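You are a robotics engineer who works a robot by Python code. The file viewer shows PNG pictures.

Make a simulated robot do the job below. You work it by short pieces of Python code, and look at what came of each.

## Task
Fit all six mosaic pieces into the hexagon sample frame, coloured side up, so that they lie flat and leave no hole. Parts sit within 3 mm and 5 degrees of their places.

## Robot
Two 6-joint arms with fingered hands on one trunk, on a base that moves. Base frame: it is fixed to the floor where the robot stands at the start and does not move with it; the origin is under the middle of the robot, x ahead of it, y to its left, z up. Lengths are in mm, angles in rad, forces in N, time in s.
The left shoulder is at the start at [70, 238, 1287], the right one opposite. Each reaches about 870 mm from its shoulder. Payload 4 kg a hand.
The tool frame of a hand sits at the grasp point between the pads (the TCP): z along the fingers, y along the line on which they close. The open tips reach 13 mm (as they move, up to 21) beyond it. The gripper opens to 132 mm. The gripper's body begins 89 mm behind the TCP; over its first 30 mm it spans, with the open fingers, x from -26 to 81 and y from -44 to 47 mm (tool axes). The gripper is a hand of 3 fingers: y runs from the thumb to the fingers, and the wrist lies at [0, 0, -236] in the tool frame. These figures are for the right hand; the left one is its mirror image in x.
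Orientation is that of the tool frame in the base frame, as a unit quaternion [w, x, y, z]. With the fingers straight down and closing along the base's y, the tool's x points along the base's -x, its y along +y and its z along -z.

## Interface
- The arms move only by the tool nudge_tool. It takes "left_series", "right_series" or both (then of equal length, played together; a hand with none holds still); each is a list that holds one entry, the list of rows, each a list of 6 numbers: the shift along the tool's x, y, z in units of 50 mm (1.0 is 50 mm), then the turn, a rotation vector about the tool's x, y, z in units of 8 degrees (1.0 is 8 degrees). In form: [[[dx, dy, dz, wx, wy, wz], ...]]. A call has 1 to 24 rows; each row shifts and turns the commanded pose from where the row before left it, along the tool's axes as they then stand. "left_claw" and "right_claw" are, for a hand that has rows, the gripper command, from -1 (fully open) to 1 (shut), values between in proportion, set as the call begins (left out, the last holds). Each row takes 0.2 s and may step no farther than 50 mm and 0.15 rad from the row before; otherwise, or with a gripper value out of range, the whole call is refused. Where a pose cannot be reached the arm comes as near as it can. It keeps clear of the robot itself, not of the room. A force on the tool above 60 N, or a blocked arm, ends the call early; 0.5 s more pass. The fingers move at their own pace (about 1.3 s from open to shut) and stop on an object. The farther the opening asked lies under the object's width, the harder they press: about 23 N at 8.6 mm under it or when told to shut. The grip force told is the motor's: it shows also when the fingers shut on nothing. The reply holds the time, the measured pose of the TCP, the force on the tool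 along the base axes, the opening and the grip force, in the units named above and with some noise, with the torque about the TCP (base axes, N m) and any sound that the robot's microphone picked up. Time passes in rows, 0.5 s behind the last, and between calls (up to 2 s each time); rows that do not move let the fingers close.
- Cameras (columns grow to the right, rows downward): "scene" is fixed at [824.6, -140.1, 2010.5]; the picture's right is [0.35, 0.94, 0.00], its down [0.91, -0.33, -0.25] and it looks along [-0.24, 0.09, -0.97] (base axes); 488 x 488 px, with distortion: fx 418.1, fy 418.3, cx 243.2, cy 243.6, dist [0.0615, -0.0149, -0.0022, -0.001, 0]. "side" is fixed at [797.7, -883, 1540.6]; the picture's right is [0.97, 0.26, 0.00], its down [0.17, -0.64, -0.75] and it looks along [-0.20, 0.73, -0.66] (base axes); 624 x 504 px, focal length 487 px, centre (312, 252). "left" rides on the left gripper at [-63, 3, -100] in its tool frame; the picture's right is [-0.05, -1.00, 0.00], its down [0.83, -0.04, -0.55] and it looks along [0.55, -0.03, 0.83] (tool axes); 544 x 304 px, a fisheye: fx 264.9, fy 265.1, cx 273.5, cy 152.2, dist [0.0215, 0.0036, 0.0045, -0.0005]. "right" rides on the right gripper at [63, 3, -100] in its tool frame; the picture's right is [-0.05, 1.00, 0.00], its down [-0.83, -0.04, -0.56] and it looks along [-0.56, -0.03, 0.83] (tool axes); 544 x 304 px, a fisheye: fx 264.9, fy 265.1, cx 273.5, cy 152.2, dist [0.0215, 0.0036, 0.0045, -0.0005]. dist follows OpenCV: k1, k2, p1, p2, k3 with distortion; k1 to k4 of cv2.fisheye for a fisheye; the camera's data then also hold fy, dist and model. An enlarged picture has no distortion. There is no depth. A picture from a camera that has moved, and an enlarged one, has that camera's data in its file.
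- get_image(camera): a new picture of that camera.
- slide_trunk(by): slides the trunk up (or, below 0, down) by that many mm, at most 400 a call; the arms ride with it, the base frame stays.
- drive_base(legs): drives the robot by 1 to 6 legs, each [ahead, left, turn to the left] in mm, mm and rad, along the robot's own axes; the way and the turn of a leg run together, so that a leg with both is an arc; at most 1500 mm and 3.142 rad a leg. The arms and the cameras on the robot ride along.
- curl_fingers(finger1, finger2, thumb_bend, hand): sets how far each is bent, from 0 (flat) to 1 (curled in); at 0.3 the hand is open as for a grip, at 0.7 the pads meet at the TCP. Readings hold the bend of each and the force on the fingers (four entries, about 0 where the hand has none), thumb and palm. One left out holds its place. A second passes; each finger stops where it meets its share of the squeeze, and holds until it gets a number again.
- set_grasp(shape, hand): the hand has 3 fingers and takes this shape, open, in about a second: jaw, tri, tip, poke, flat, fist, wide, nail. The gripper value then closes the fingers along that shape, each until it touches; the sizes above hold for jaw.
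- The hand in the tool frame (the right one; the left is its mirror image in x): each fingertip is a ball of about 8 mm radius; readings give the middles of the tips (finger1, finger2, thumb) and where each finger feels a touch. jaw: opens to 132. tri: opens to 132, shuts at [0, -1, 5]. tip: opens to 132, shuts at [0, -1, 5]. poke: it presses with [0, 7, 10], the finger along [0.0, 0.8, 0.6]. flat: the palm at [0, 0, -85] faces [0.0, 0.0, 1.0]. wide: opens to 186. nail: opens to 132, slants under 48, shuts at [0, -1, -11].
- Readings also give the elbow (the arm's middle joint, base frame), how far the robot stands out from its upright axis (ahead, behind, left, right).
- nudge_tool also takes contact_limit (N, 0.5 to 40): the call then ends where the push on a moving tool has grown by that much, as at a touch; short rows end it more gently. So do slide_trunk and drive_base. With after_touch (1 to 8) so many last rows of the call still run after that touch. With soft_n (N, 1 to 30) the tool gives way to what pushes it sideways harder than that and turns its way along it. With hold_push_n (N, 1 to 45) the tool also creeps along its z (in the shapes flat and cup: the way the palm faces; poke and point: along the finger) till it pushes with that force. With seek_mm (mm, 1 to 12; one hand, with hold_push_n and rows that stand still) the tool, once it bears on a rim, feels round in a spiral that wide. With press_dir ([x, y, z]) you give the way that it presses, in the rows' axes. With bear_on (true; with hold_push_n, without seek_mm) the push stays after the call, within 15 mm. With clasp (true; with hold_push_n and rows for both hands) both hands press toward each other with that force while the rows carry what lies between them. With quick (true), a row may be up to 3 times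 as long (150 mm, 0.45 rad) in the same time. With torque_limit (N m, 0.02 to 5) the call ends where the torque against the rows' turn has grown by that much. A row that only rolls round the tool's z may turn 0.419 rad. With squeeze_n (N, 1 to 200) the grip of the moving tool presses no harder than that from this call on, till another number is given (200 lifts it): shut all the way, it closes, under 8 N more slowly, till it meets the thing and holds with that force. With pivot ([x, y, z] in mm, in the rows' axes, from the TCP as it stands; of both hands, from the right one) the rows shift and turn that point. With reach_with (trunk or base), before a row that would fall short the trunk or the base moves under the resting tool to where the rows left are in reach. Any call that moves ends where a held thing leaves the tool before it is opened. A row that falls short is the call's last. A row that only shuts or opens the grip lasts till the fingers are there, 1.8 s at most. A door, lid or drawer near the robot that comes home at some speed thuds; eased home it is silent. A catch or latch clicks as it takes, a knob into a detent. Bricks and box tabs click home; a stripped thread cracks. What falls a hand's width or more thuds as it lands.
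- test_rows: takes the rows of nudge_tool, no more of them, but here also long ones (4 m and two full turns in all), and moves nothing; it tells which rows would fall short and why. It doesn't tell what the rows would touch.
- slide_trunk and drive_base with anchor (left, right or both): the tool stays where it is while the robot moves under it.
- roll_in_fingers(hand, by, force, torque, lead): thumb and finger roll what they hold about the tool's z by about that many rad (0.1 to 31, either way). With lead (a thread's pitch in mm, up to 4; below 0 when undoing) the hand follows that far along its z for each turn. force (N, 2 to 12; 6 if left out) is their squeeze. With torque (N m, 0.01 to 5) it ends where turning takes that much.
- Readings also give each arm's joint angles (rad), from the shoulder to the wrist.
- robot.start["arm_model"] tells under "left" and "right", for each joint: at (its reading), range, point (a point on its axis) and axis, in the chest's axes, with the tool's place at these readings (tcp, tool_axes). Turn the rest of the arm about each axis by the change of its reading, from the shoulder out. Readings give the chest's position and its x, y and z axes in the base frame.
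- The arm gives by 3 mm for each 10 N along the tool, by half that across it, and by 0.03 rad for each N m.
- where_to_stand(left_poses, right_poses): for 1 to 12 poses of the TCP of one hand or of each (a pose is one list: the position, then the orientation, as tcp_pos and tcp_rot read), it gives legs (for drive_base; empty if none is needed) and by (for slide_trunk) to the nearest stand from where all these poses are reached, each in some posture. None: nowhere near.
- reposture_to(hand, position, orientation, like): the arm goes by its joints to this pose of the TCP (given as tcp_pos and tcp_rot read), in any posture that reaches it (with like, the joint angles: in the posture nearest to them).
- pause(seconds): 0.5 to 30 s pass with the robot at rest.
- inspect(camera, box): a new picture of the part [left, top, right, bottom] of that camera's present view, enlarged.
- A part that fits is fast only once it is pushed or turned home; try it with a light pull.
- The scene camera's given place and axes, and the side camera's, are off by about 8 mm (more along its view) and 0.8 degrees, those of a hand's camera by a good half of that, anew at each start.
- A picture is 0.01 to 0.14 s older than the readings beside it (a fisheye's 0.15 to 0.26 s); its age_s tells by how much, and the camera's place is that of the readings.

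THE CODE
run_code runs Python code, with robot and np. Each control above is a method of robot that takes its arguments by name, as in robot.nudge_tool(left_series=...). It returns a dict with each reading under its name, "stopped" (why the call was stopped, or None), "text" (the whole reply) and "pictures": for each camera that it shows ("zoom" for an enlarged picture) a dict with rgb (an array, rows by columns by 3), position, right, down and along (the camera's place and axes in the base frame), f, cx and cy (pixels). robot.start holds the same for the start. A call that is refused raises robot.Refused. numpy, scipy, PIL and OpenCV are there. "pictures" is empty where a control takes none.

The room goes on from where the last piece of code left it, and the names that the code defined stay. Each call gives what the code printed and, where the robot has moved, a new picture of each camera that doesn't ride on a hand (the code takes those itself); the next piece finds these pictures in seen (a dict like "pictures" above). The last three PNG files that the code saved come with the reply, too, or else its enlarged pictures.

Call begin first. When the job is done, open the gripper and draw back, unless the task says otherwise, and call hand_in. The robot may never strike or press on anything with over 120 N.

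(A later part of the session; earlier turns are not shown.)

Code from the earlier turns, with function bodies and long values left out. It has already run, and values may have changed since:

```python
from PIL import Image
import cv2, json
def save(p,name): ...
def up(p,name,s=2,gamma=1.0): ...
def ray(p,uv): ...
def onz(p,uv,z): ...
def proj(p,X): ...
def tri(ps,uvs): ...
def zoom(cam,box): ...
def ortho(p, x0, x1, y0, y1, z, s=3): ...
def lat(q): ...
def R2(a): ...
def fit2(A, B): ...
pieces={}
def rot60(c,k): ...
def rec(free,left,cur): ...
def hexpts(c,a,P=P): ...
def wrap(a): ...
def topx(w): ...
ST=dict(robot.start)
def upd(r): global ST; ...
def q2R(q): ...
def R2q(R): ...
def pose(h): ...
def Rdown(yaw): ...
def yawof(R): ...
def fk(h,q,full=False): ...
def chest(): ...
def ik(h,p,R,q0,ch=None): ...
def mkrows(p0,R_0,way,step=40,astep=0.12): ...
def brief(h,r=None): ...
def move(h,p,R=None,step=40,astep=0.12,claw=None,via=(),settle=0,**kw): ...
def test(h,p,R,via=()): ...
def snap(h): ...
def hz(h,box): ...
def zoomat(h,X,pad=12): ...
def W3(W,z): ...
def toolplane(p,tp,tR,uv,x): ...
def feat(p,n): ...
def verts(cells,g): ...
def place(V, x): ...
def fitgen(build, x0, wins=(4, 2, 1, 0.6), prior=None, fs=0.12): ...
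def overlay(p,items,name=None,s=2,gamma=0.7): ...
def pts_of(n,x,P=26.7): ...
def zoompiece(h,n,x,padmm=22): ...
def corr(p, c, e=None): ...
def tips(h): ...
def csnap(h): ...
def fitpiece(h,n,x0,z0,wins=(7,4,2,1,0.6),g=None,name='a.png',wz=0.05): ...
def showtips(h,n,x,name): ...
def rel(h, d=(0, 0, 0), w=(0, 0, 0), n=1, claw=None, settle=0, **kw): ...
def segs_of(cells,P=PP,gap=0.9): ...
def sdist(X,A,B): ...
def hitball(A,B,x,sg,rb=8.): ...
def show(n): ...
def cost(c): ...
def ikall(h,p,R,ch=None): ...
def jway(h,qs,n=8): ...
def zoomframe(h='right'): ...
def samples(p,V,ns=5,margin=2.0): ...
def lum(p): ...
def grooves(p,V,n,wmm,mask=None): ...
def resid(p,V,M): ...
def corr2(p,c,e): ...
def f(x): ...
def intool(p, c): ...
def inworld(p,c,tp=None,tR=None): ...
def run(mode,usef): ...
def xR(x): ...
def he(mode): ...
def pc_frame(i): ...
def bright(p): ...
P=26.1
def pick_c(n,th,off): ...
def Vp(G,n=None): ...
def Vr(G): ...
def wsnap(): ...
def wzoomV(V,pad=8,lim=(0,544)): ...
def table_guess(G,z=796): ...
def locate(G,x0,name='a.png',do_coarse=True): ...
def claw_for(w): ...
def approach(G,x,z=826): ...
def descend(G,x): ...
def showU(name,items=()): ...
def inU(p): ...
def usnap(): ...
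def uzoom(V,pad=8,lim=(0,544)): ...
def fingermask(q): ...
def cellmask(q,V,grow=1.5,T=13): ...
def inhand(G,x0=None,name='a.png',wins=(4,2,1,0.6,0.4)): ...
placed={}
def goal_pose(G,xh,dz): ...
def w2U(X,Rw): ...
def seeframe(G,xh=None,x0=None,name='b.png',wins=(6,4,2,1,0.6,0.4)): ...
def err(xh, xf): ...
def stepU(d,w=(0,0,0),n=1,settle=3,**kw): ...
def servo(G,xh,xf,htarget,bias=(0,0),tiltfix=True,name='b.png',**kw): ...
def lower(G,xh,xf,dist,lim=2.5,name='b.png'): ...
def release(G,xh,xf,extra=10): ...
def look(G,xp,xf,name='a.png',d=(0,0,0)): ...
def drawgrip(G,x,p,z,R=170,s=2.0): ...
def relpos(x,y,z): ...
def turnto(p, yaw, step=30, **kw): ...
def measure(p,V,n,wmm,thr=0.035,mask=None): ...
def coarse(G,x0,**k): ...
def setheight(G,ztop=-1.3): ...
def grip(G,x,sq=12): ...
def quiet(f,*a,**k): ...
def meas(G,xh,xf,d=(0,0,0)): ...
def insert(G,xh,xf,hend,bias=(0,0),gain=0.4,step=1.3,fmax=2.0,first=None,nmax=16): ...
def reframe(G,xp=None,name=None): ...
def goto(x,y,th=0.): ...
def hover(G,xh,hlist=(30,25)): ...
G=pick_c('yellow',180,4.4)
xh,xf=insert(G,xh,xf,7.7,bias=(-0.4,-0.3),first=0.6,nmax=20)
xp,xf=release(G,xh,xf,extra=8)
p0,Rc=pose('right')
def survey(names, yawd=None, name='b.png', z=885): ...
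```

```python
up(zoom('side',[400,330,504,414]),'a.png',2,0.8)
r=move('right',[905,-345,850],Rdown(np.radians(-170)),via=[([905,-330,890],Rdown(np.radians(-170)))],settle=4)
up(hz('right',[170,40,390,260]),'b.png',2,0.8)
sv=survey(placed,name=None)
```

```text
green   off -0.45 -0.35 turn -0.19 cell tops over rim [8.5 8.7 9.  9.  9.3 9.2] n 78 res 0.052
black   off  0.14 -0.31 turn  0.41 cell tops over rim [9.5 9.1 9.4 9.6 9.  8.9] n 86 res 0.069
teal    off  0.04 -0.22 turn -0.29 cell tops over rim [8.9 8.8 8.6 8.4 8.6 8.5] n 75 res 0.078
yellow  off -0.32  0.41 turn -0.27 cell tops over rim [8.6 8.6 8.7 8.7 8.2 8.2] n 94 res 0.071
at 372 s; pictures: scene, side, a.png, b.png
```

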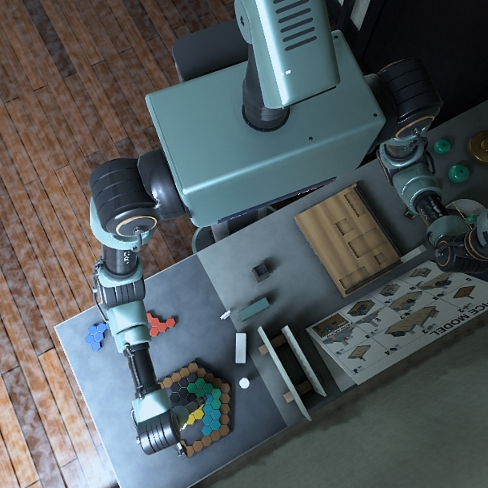

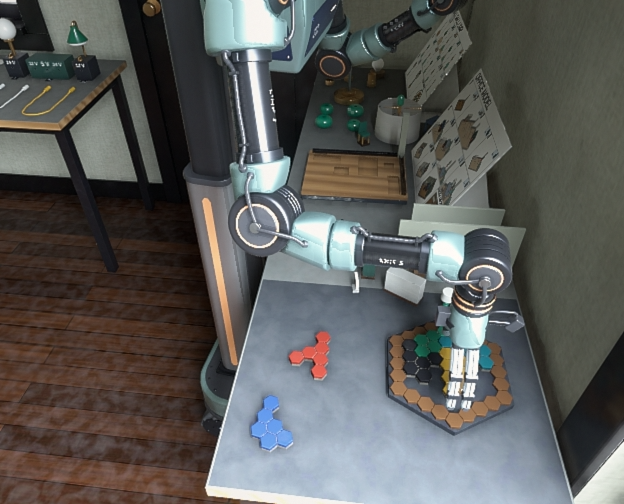

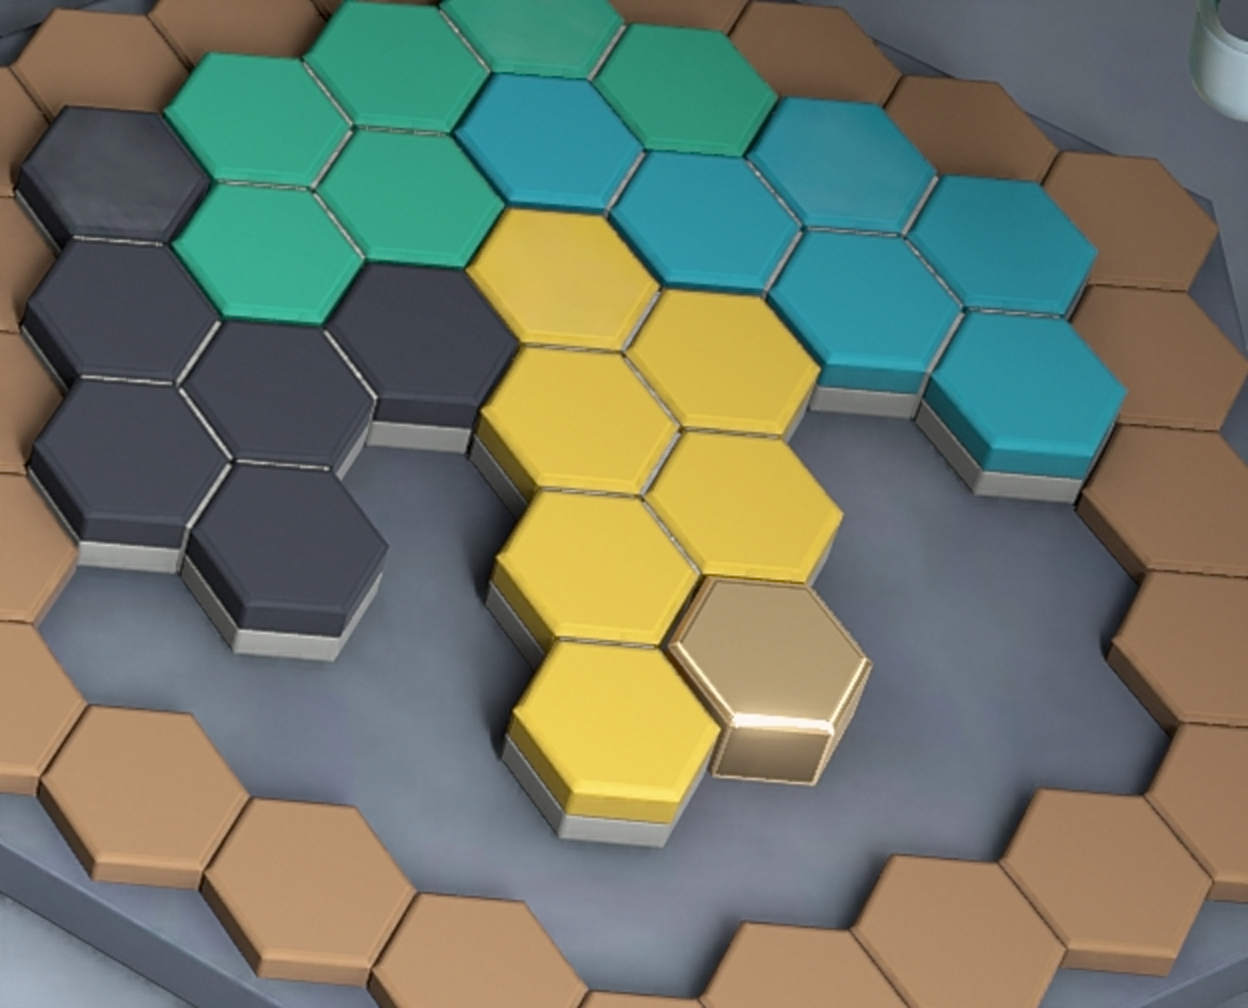

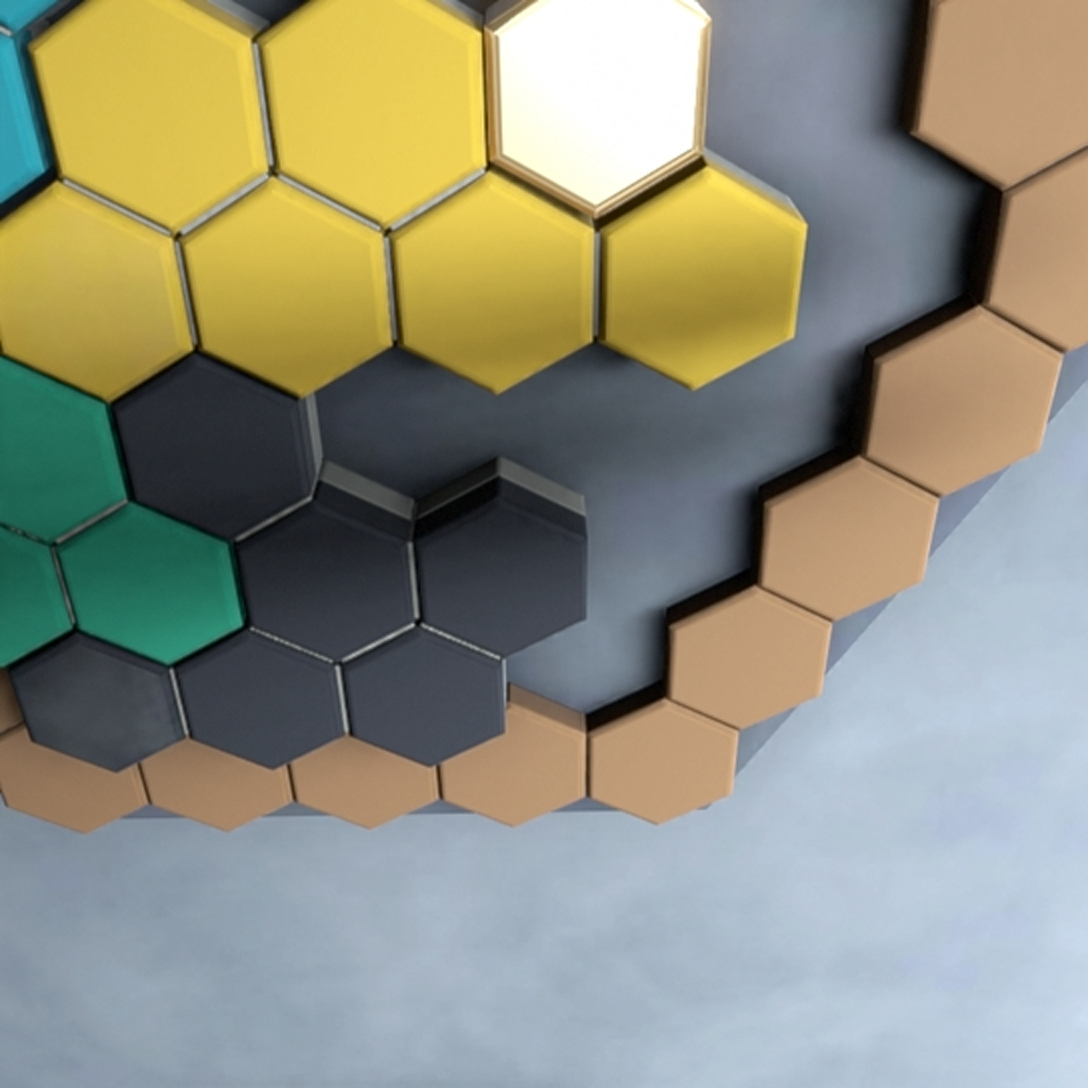

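```python
G=pick_c('red',150,11); x0=table_guess(G); yaw=x0[3]+G['th']; print(x0,np.degrees(wrap(yaw)),G['span'])
p0,Rc=pose('right'); move('right',[p0[0]-10,p0[1],890],None,step=20)
turnto(relpos(370,-345,890),yaw,claw=claw_for(118)); brief('right')
goto(300,15)
r=move('right',[x0[0]-20*np.cos(yaw),x0[1]-20*np.sin(yaw),880],Rdown(yaw),settle=3); brief('right')
xg,zg=locate(G,x0)
xg2,zg2=approach(G,xg); showtips_=None
pc=wsnap(); a=overlay(pc,[(place(Vp(G),xg2),None,(255,255,0))],None,2)
for t in tips('right'):
    for X,c in ((t,(255,0,0)),([t[0],t[1],xg2[2]],(0,255,0))):
        u=proj(pc,X)[0]*2; cv2.circle(a,(int(u[0]),int(u[1])),3,c,-1)
Image.fromarray(a).save('b.png'); print(ST['right_fingertips'])
```

```text
[ 676.94423425 -341.64221044  796.           -2.47579687] 8.147288445481431 117.20377358490566
right [ 832.7 -325.6  890.4] yaw 8.1 tilt [-0.37  0.32] F [-0.1, 0.2, -0.7] w 117.0 g 0.1 q [-0.15  0.47  0.    1.92  0.48 -1.74 -1.54] stop None
base [303.1, 15.9, 0.016] None
right [ 658.4 -343.5  881.6] yaw 8.1 tilt [-0.01  0.11] F [0.3, -0.4, 0.2] w 117.0 g 0.1 q [-0.23  0.56  0.    1.93  0.54 -1.65 -1.51] stop None
red [ 671.75 -340.55  797.98] -142.22 res 0.059 145
right [ 670.9 -341.7  823.9] yaw 7.6 tilt [ 0.14 -0.45] F [0.3, 0.4, -0.4] w 117.0 g 0.0 q [-0.17  0.42  0.    1.73  0.4  -1.54 -1.63] stop None
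red [ 671.04 -340.54  795.88] -142.31 res 0.053 145
shift [-0.7  0.  -2.1] -0.1
[[12.0, 67.0, 5.0], [-12.0, 67.3, 4.8], [-0.2, -67.6, 3.8]]
at 383 s; pictures: scene, side, a.png, b.png
```

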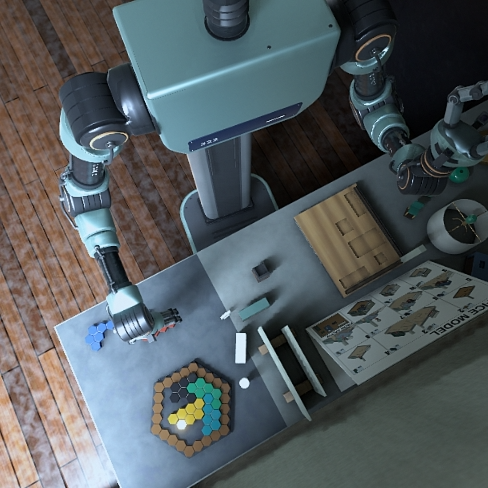

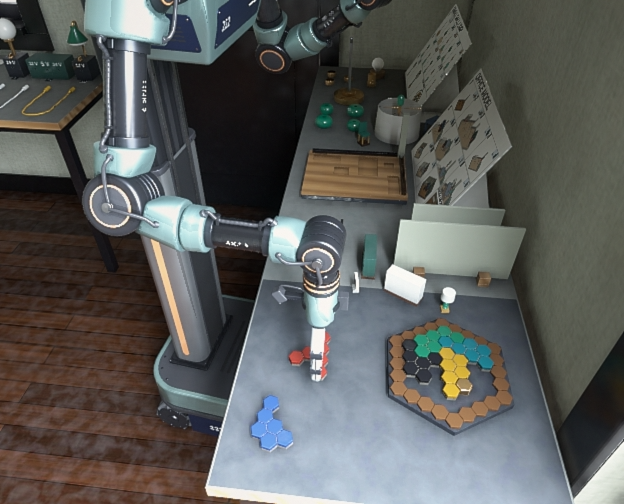

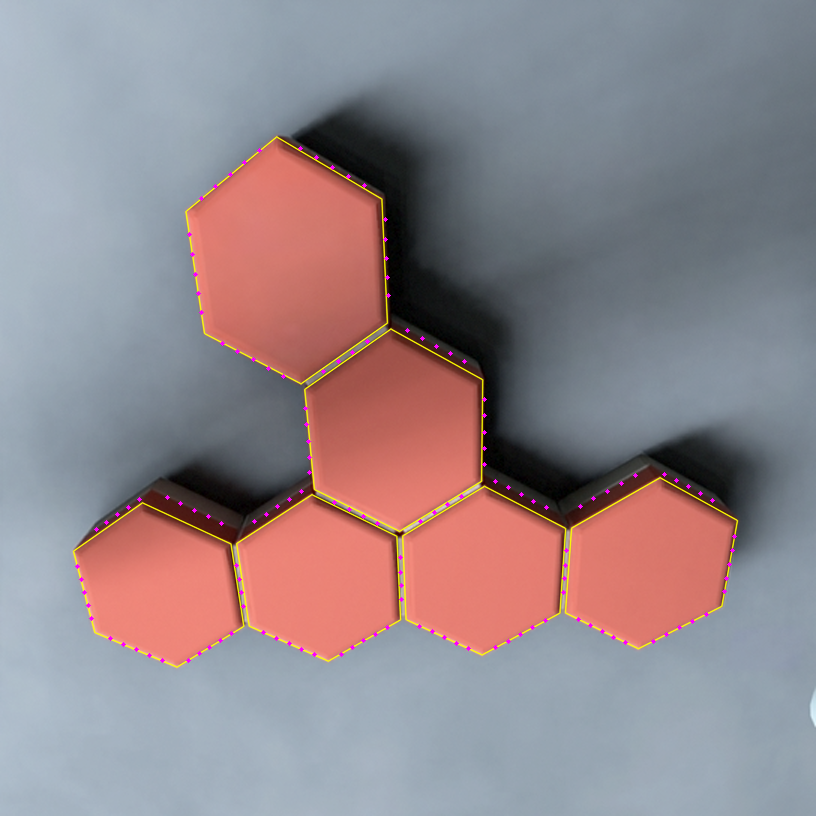

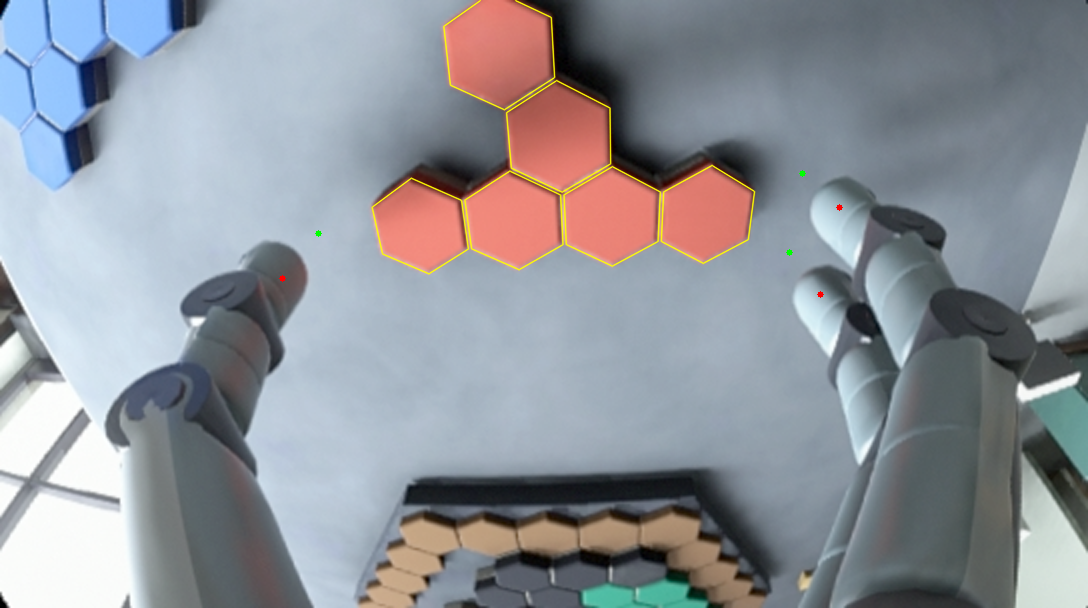

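```python
r=descend(G,xg2)
if pose('right')[0][2]<797.5:
    x=setheight(G,-1.0); xh=grip(G,x,sq=14); up(zoom('side',[265,305,365,390]),'c.png',1.5,0.7)
    upd(robot.pause(seconds=3)); xh=inhand(G,xh,name=None,wins=(2,1,0.6,0.4))
```

```text
STOPPED stopped in row 11 (right hand): the force on the tool changed by as much as was asked; the commanded pose now 
right [ 670.3 -341.8  793. ] yaw 7.9 tilt [-0.02  0.23] F [-0.8, 0.2, 0.0] w 117.0 g 0.1 q [-0.15  0.38  0.    1.62  0.38 -1.46 -1.68] stop stopped in row 11 (right hand): the force on the tool changed by as much as was asked; the commanded pose now lies on the row's line, as far along as the tool got
[[12.0, 67.0, 5.0], [-12.0, 67.3, 4.8], [0.5, -69.5, 4.6]] [0.3, 0.0, 0.0, 0.0, 0.3, 0.1]
in hand [0.35 0.1  3.61] [-0.16 -0.02 -0.06] res 0.038 146
in hand [ 0.09  0.04 -0.73] [-0.15  0.03 -0.03] res 0.033 146
right [ 671.3 -340.3  797. ] yaw 7.9 tilt [-0.01  0.11] F [0.5, 0.4, 0.3] w 92.4 g 14.0 q [-0.16  0.38  0.    1.64  0.38 -1.48 -1.67] stop None
[[12.2, 50.2, 5.7], [-12.5, 57.3, 4.8], [0.0, -58.5, 4.3]] [5.1, 7.9, 0.0, 0.0, 12.4, 0.0]
in hand [ 0.69 -1.22 -1.01] [-2.03  0.15 -0.  ] res 0.037 129
right [ 670.5 -339.8  821.8] yaw 7.9 tilt [-0.01  0.11] F [-0.8, 0.4, -0.8] w 92.0 g 13.9 q [-0.17  0.42  0.    1.72  0.41 -1.54 -1.64] stop None
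[[12.2, 50.2, 5.7], [-12.5, 57.3, 4.8], [0.0, -58.5, 4.3]] [5.1, 7.9, 0.0, 0.1, 12.3, 0.1] [-0.01, 0.16, -0.59]
in hand [ 0.76 -1.33 -1.32] [-2.07  0.3  -0.51] res 0.032 129
in hand [ 0.76 -1.34 -1.31] [-2.08  0.29 -0.52] res 0.031 130
at 395 s; pictures: scene, side, a.png, c.png
```

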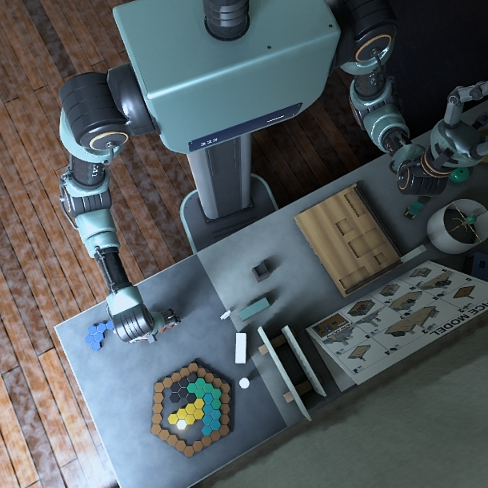

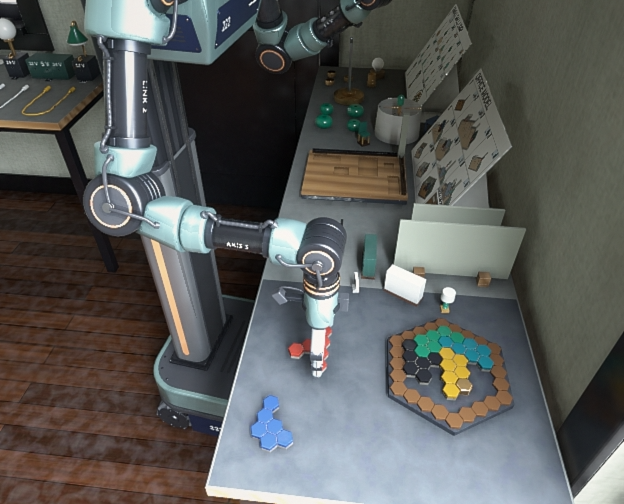

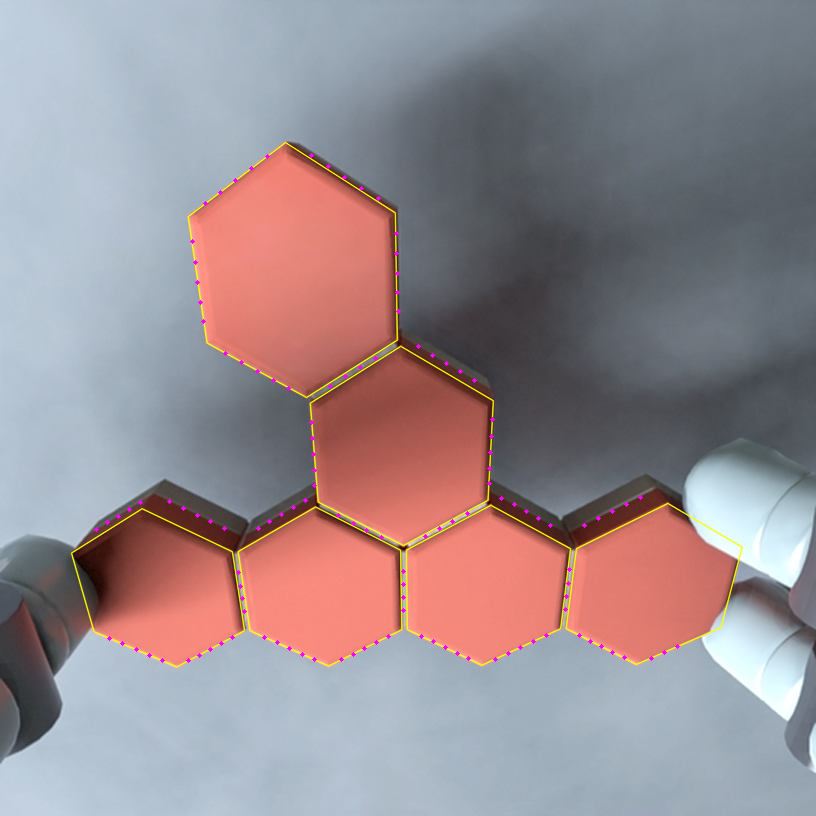

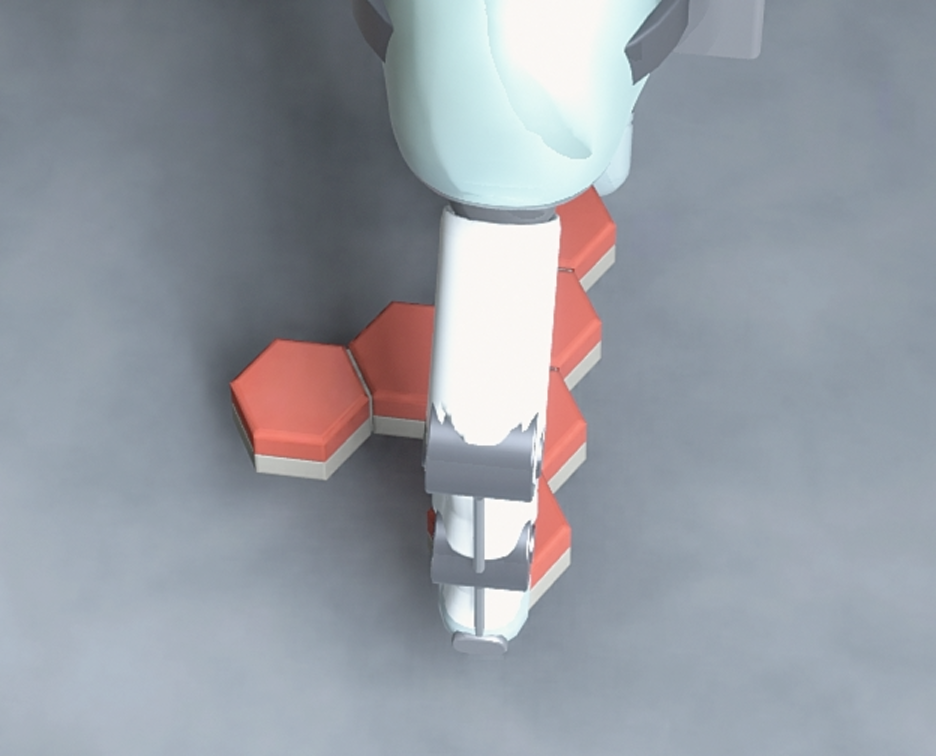

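```python
p0,Rc=pose('right'); move('right',[p0[0],p0[1],855],None,step=12)
xh=inhand(G,xh,name=None,wins=(2,1,0.6,0.4))
goto(455,15); xh=inhand(G,xh,name=None,wins=(2,1,0.6,0.4)); print(ST['right_fingertips'])
xh,xf=hover(G,xh,(30,25)); print(ST['right_fingertips'])
up(zoom('side',[385,335,495,425]),'c.png',1.5,0.8)
```

```text
in hand [ 0.77 -1.33 -1.38] [-2.09  0.29 -0.86] res 0.032 130
base [453.3, 10.5, 0.012] None
in hand [ 0.77 -1.39 -1.24] [-2.15  0.37 -1.07] res 0.056 127
[[12.2, 50.2, 5.7], [-12.5, 57.3, 4.8], [0.0, -58.5, 4.3]]
[ 879.5 -378.3  852.9] -109.4 [ 0.03  0.48  0.    1.57  0.48 -1.6   0.35]
right [ 877.2 -377.5  853.1] yaw -109.5 tilt [ 0.13 -0.19] F [0.0, -0.7, -0.6] w 91.6 g 14.1 q [ 0.01  0.48  0.    1.6   0.48 -1.6   0.36] stop None
in hand [ 0.86 -1.32 -1.38] [-2.28  0.27 -0.16] res 0.048 129
frame   [ -0.26   0.28 -50.81] [-2.22 -0.21  0.38] res 0.097 92 vs guess [-0.9 -0.6  0.6]
  offset [ 0.8  -1.77] turn -0.06 top over rim 49.43 tilt [-0.48  0.54]
  offset [-0.52 -0.22] turn -0.03 top over rim 29.67 tilt [-0.24 -0.21]
  offset [ 0.51 -0.23] turn -0.1 top over rim 25.39 tilt [-0.18 -0.38]
frame   [  0.43  -1.08 -26.64] [-2.19  0.09 -0.28] res 0.089 139 vs guess [ 0.  0. -0.]
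[[12.2, 50.2, 5.7], [-12.1, 55.6, 4.8], [0.0, -58.5, 4.3]]
at 406 s; pictures: scene, side, a.png, b.png, c.png
```

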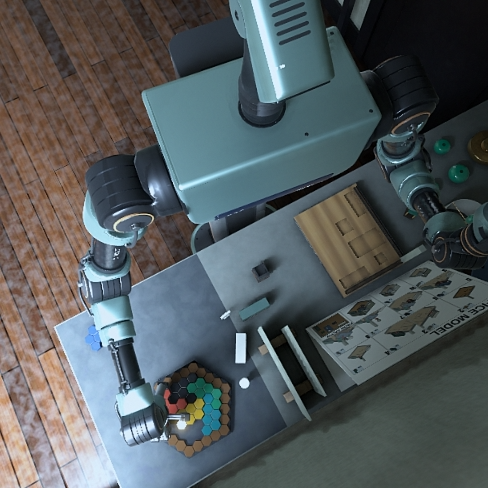

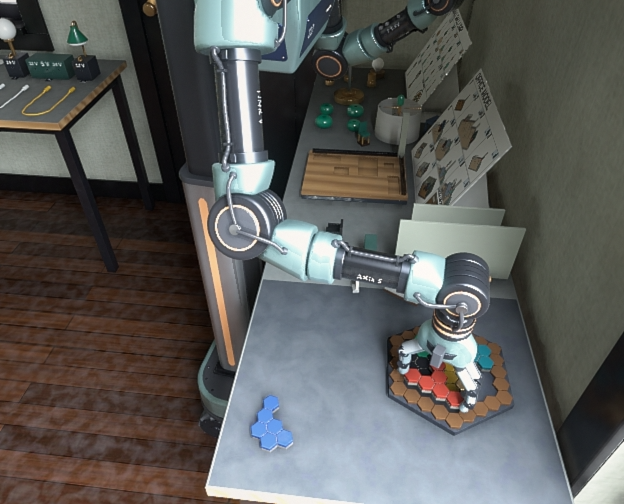

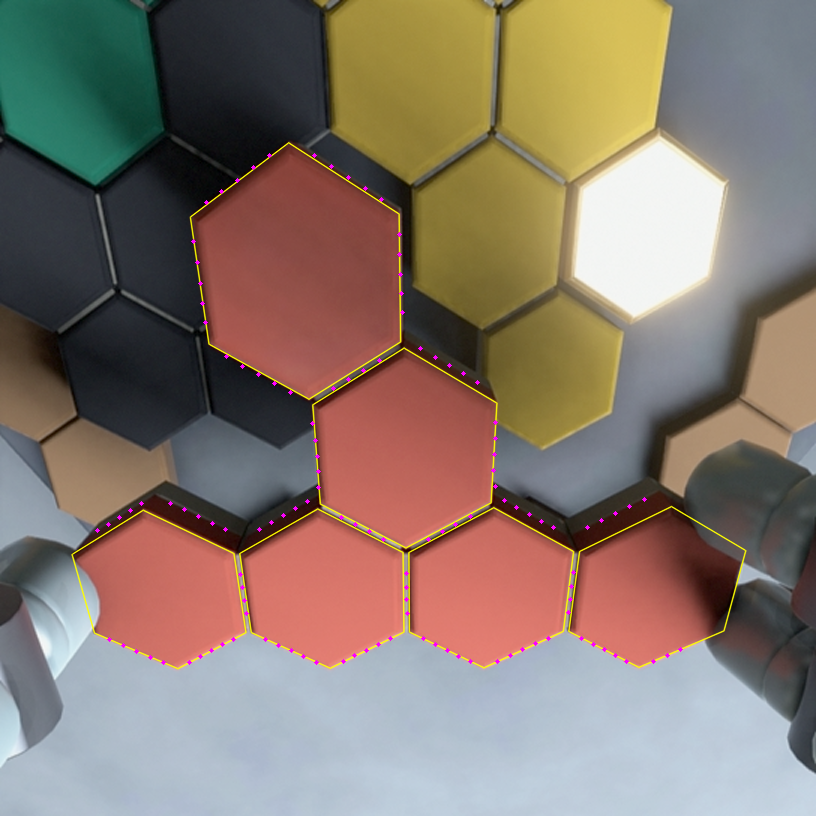

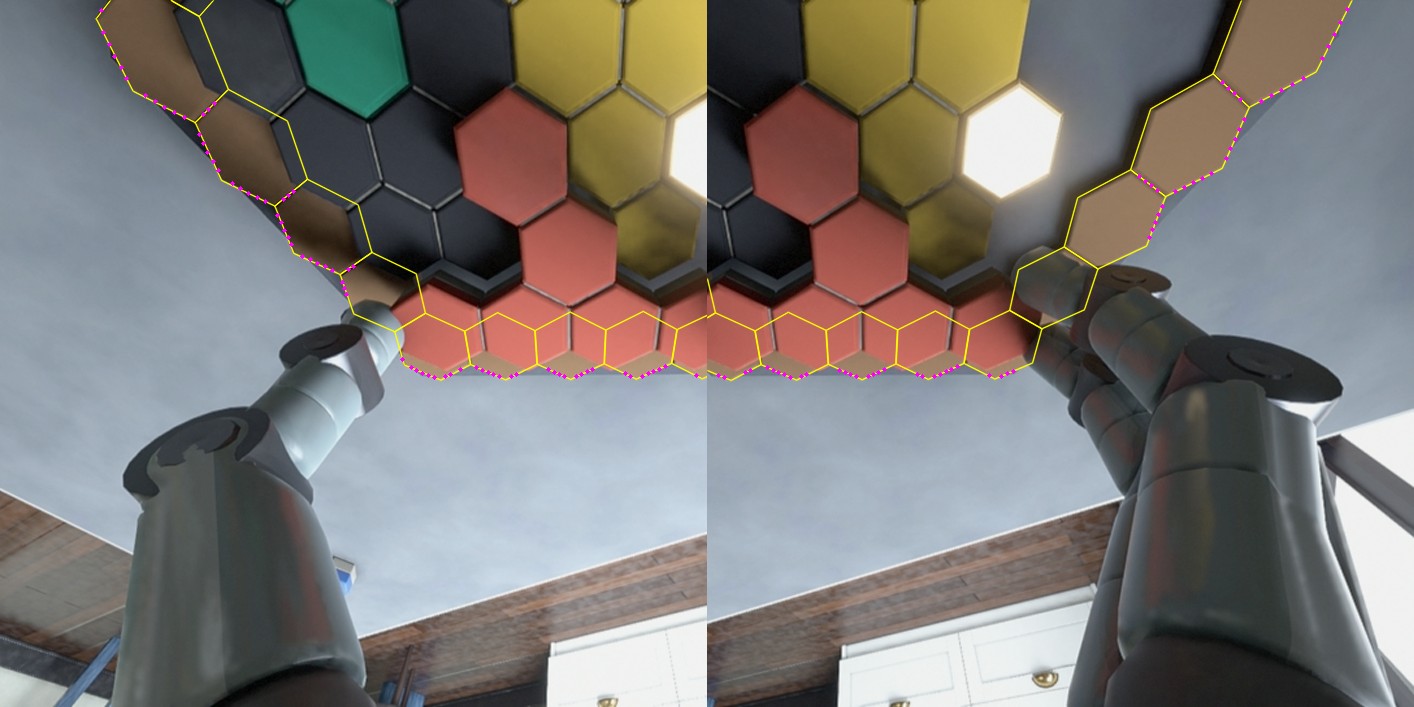

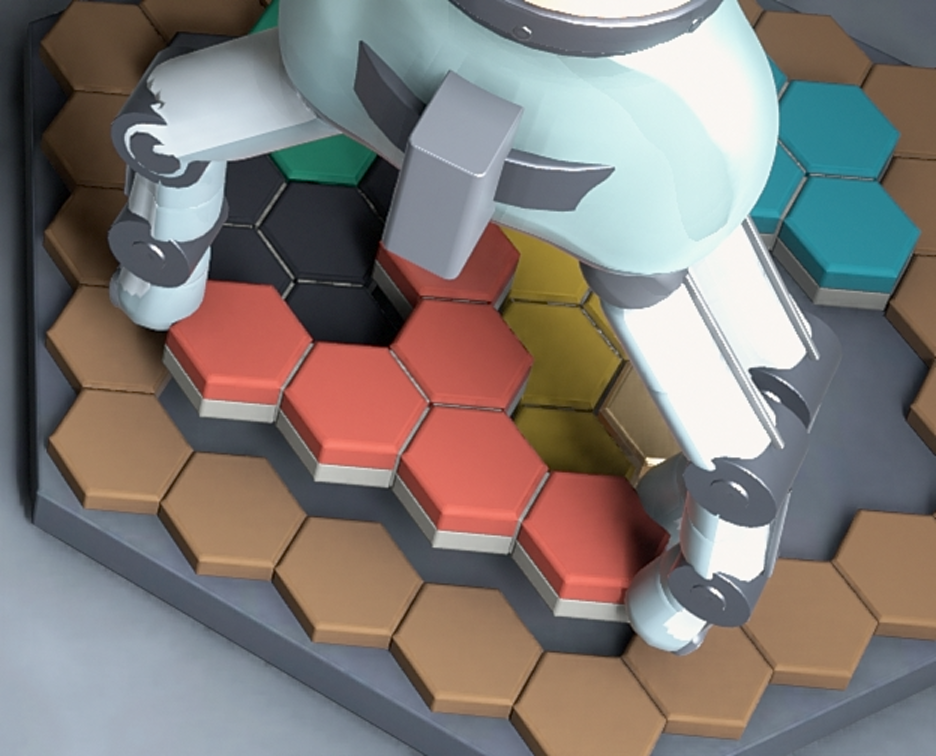

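```python
xh,xf=insert(G,xh,xf,10.5,bias=(0.15,-0.2),first=0.5,nmax=16)
up(hz('right',[150,10,400,260]),'a.png',1.8,0.8)
up(zoom('side',[385,335,495,425]),'c.png',1.5,0.8)
```

```text
off  0.28 -0.22 turn -0.09 h 23.91 tilt -0.19 -0.44 F [-0.1  0.  -1. ] hand [ 0.8 -1.4 -1.2] [0.3 0.1] frz -25.1 
off  0.18 -0.28 turn -0.08 h 22.60 tilt -0.19 -0.53 F [ 0.4 -0.1 -0.9] hand [ 0.8 -1.4 -1.2] [0.3 0.2] frz -23.8 
off  0.04 -0.38 turn -0.10 h 21.33 tilt -0.21 -0.51 F [-0.2 -0.1 -1. ] hand [ 0.8 -1.4 -1.2] [0.3 0.2] frz -22.6 
off -0.07 -0.42 turn -0.11 h 20.06 tilt -0.19 -0.58 F [ 0.  -0.2 -0.9] hand [ 0.8 -1.4 -1.2] [0.3 0.2] frz -21.3 
off -0.01  0.26 turn -0.19 h 18.28 tilt -0.13 -0.70 F [ 0.1 -0.2 -0.9] hand [ 0.9 -1.4 -1.3] [0.2 0.4] frz -19.6 
off  0.91  0.07 turn -0.19 h 17.00 tilt -0.12 -0.73 F [-0.   0.1 -1. ] hand [ 0.9 -1.4 -1.2] [0.2 0.4] frz -18.2 
off  0.37 -0.25 turn -0.17 h 15.71 tilt -0.13 -0.66 F [-0.4  0.1 -0.6] hand [ 0.9 -1.4 -1.4] [0.2 0.3] frz -17.1 
off  0.36 -0.30 turn -0.20 h 14.47 tilt -0.13 -0.80 F [-0.2  0.  -0.8] hand [ 0.9 -1.4 -1.3] [0.2 0.4] frz -15.8 
off  0.19 -0.41 turn -0.19 h 13.24 tilt -0.15 -0.81 F [ 0.1 -0.  -0.9] hand [ 0.9 -1.4 -1.3] [0.2 0.5] frz -14.5 
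off  0.02 -0.51 turn -0.24 h 11.94 tilt -0.18 -0.89 F [-0.2  0.1 -0.6] hand [ 0.9 -1.4 -1.3] [0.2 0.5] frz -13.2 
off -0.06 -0.45 turn -0.14 h 10.68 tilt  0.10 -0.06 F [-0.3  0.5 -0.5] hand [ 1.  -1.3 -1.4] [0.3 0.4] frz -12.1
at 420 s; pictures: scene, side, a.png, c.png
```

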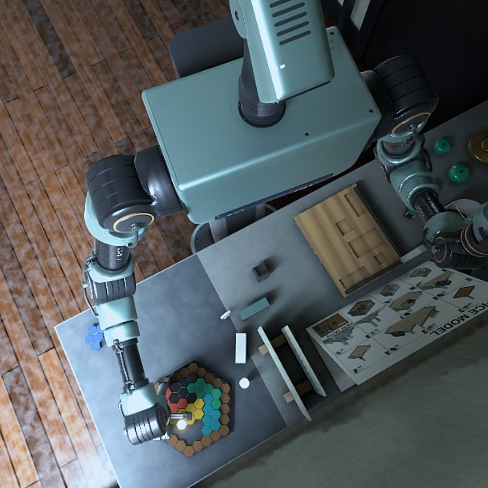

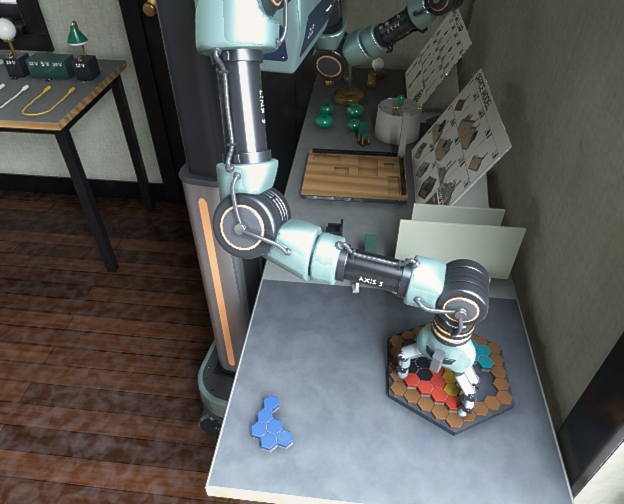

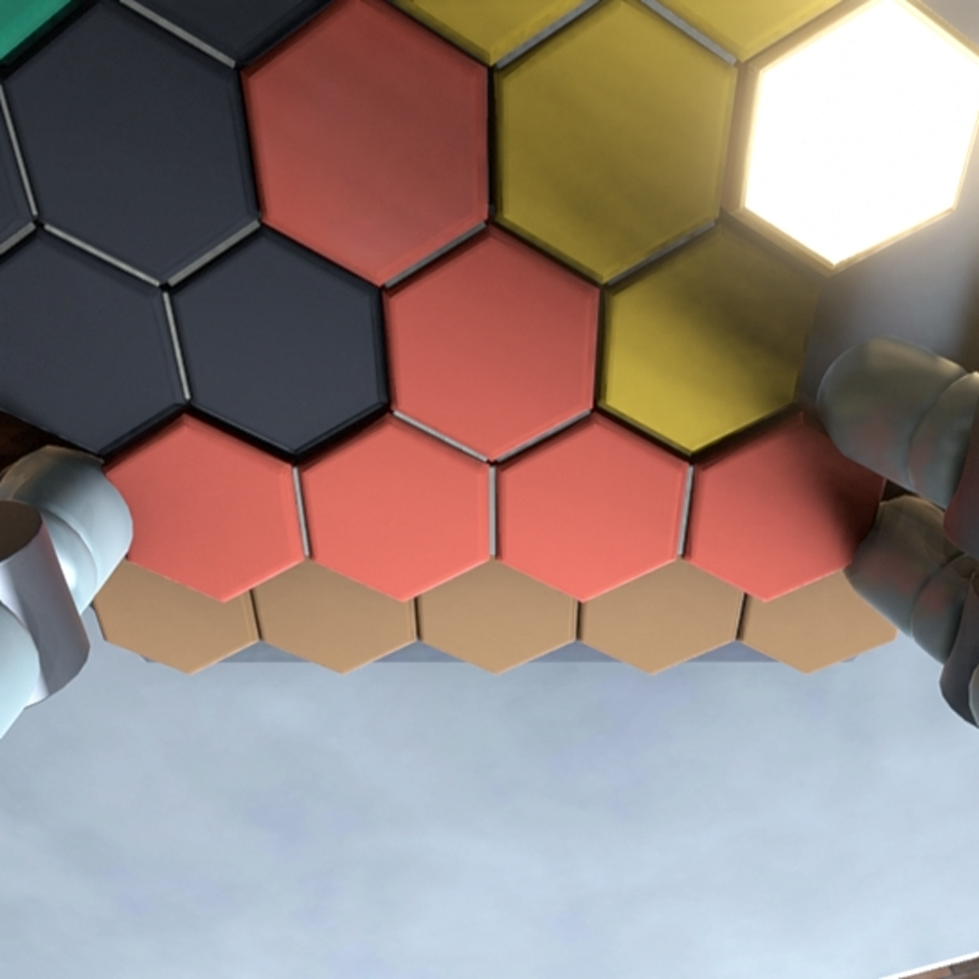

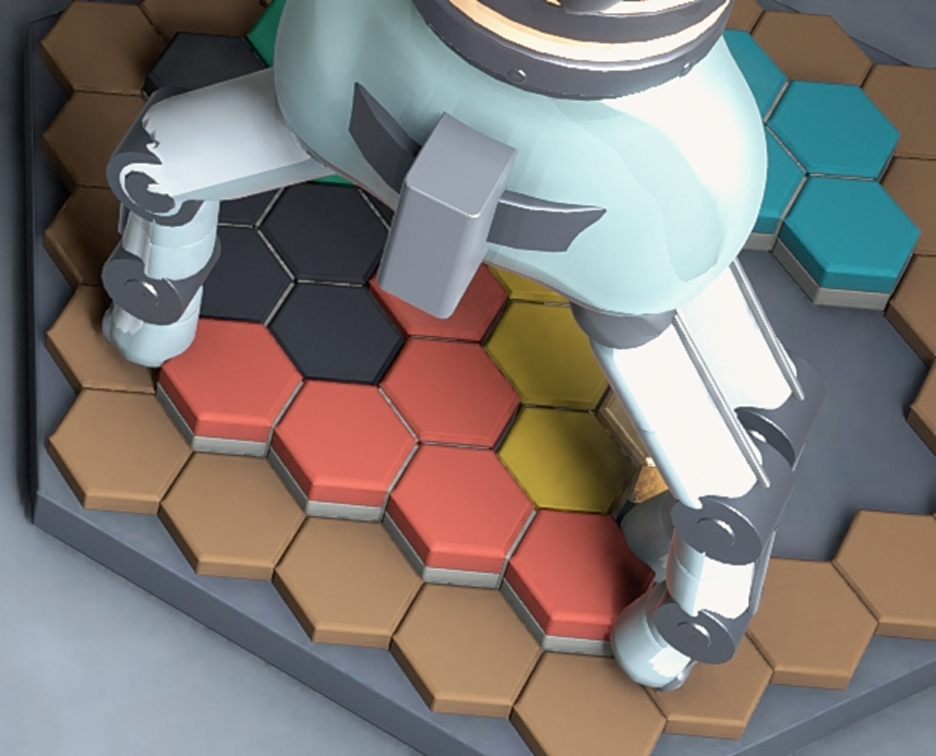

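```python
xp,xf=release(G,xh,xf,extra=21)
placed['red']=True
p0,Rc=pose('right'); r=move('right',[p0[0],p0[1],p0[2]+12],Rc,step=4,contact_limit=3)
r=move('right',[p0[0],p0[1],885],Rc,step=20); brief('right')
r=move('right',[925,-325,880],Rdown(np.radians(-81)),claw=-1,settle=4)
sv=survey(placed)
up(zoom('side',[385,325,515,430]),'c.png',1.8,0.8)
```

```text
right [ 879.1 -376.5  814.3] yaw -109.3 tilt [-0.44 -0.17] F [-0.4, -0.6, -0.7] w 113.5 g 0.0 q [ 0.04  0.42  0.    1.46  0.42 -1.51  0.3 ] stop None
[0.02, 0.31, -0.1] [0.1, 0.0, 0.1, 0.1, 0.1, 0.1] 
in hand [ 1.18 -0.79 -4.07] [-2.47  0.31  1.2 ] res 0.07 117
frame   [  0.84  -0.68 -12.36] [-2.25  0.35  0.38] res 0.087 186 vs guess [-0.1  0.1 -0.3]
  offset [ 0.28 -0.05] turn -0.22 top over rim 8.29 tilt [ 0.04 -0.82]
right [ 880.  -376.4  885.8] yaw -109.2 tilt [-0.28 -0.2 ] F [0.1, 0.3, 0.2] w 113.5 g 0.0 q [ 0.02  0.52  0.    1.68  0.52 -1.69  0.4 ] stop None
green   off  0.31 -0.59 turn -0.08 cell tops over rim [7.7 8.  8.6 9.1 9.3 9.7] n 70 res 0.082
black   off  1.41 -0.82 turn  1.01 cell tops over rim [12.7 11.4 11.4 11.4 10.1  8.9] n 78 res 0.095
teal    off  0.53 -0.25 turn  0.13 cell tops over rim [8.5 8.4 8.3 8.2 8.6 8.5] n 119 res 0.075
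yellow  off  0.48  0.04 turn  0.10 cell tops over rim [10.7 10.8 10.9 11.  10.1 10.2] n 92 res 0.071
red     off  0.15 -0.01 turn -0.15 cell tops over rim [8.8 8.7 8.6 8.7 8.6 8.5] n 90 res 0.048
at 426 s; pictures: scene, side, a.png, b.png, c.png
```

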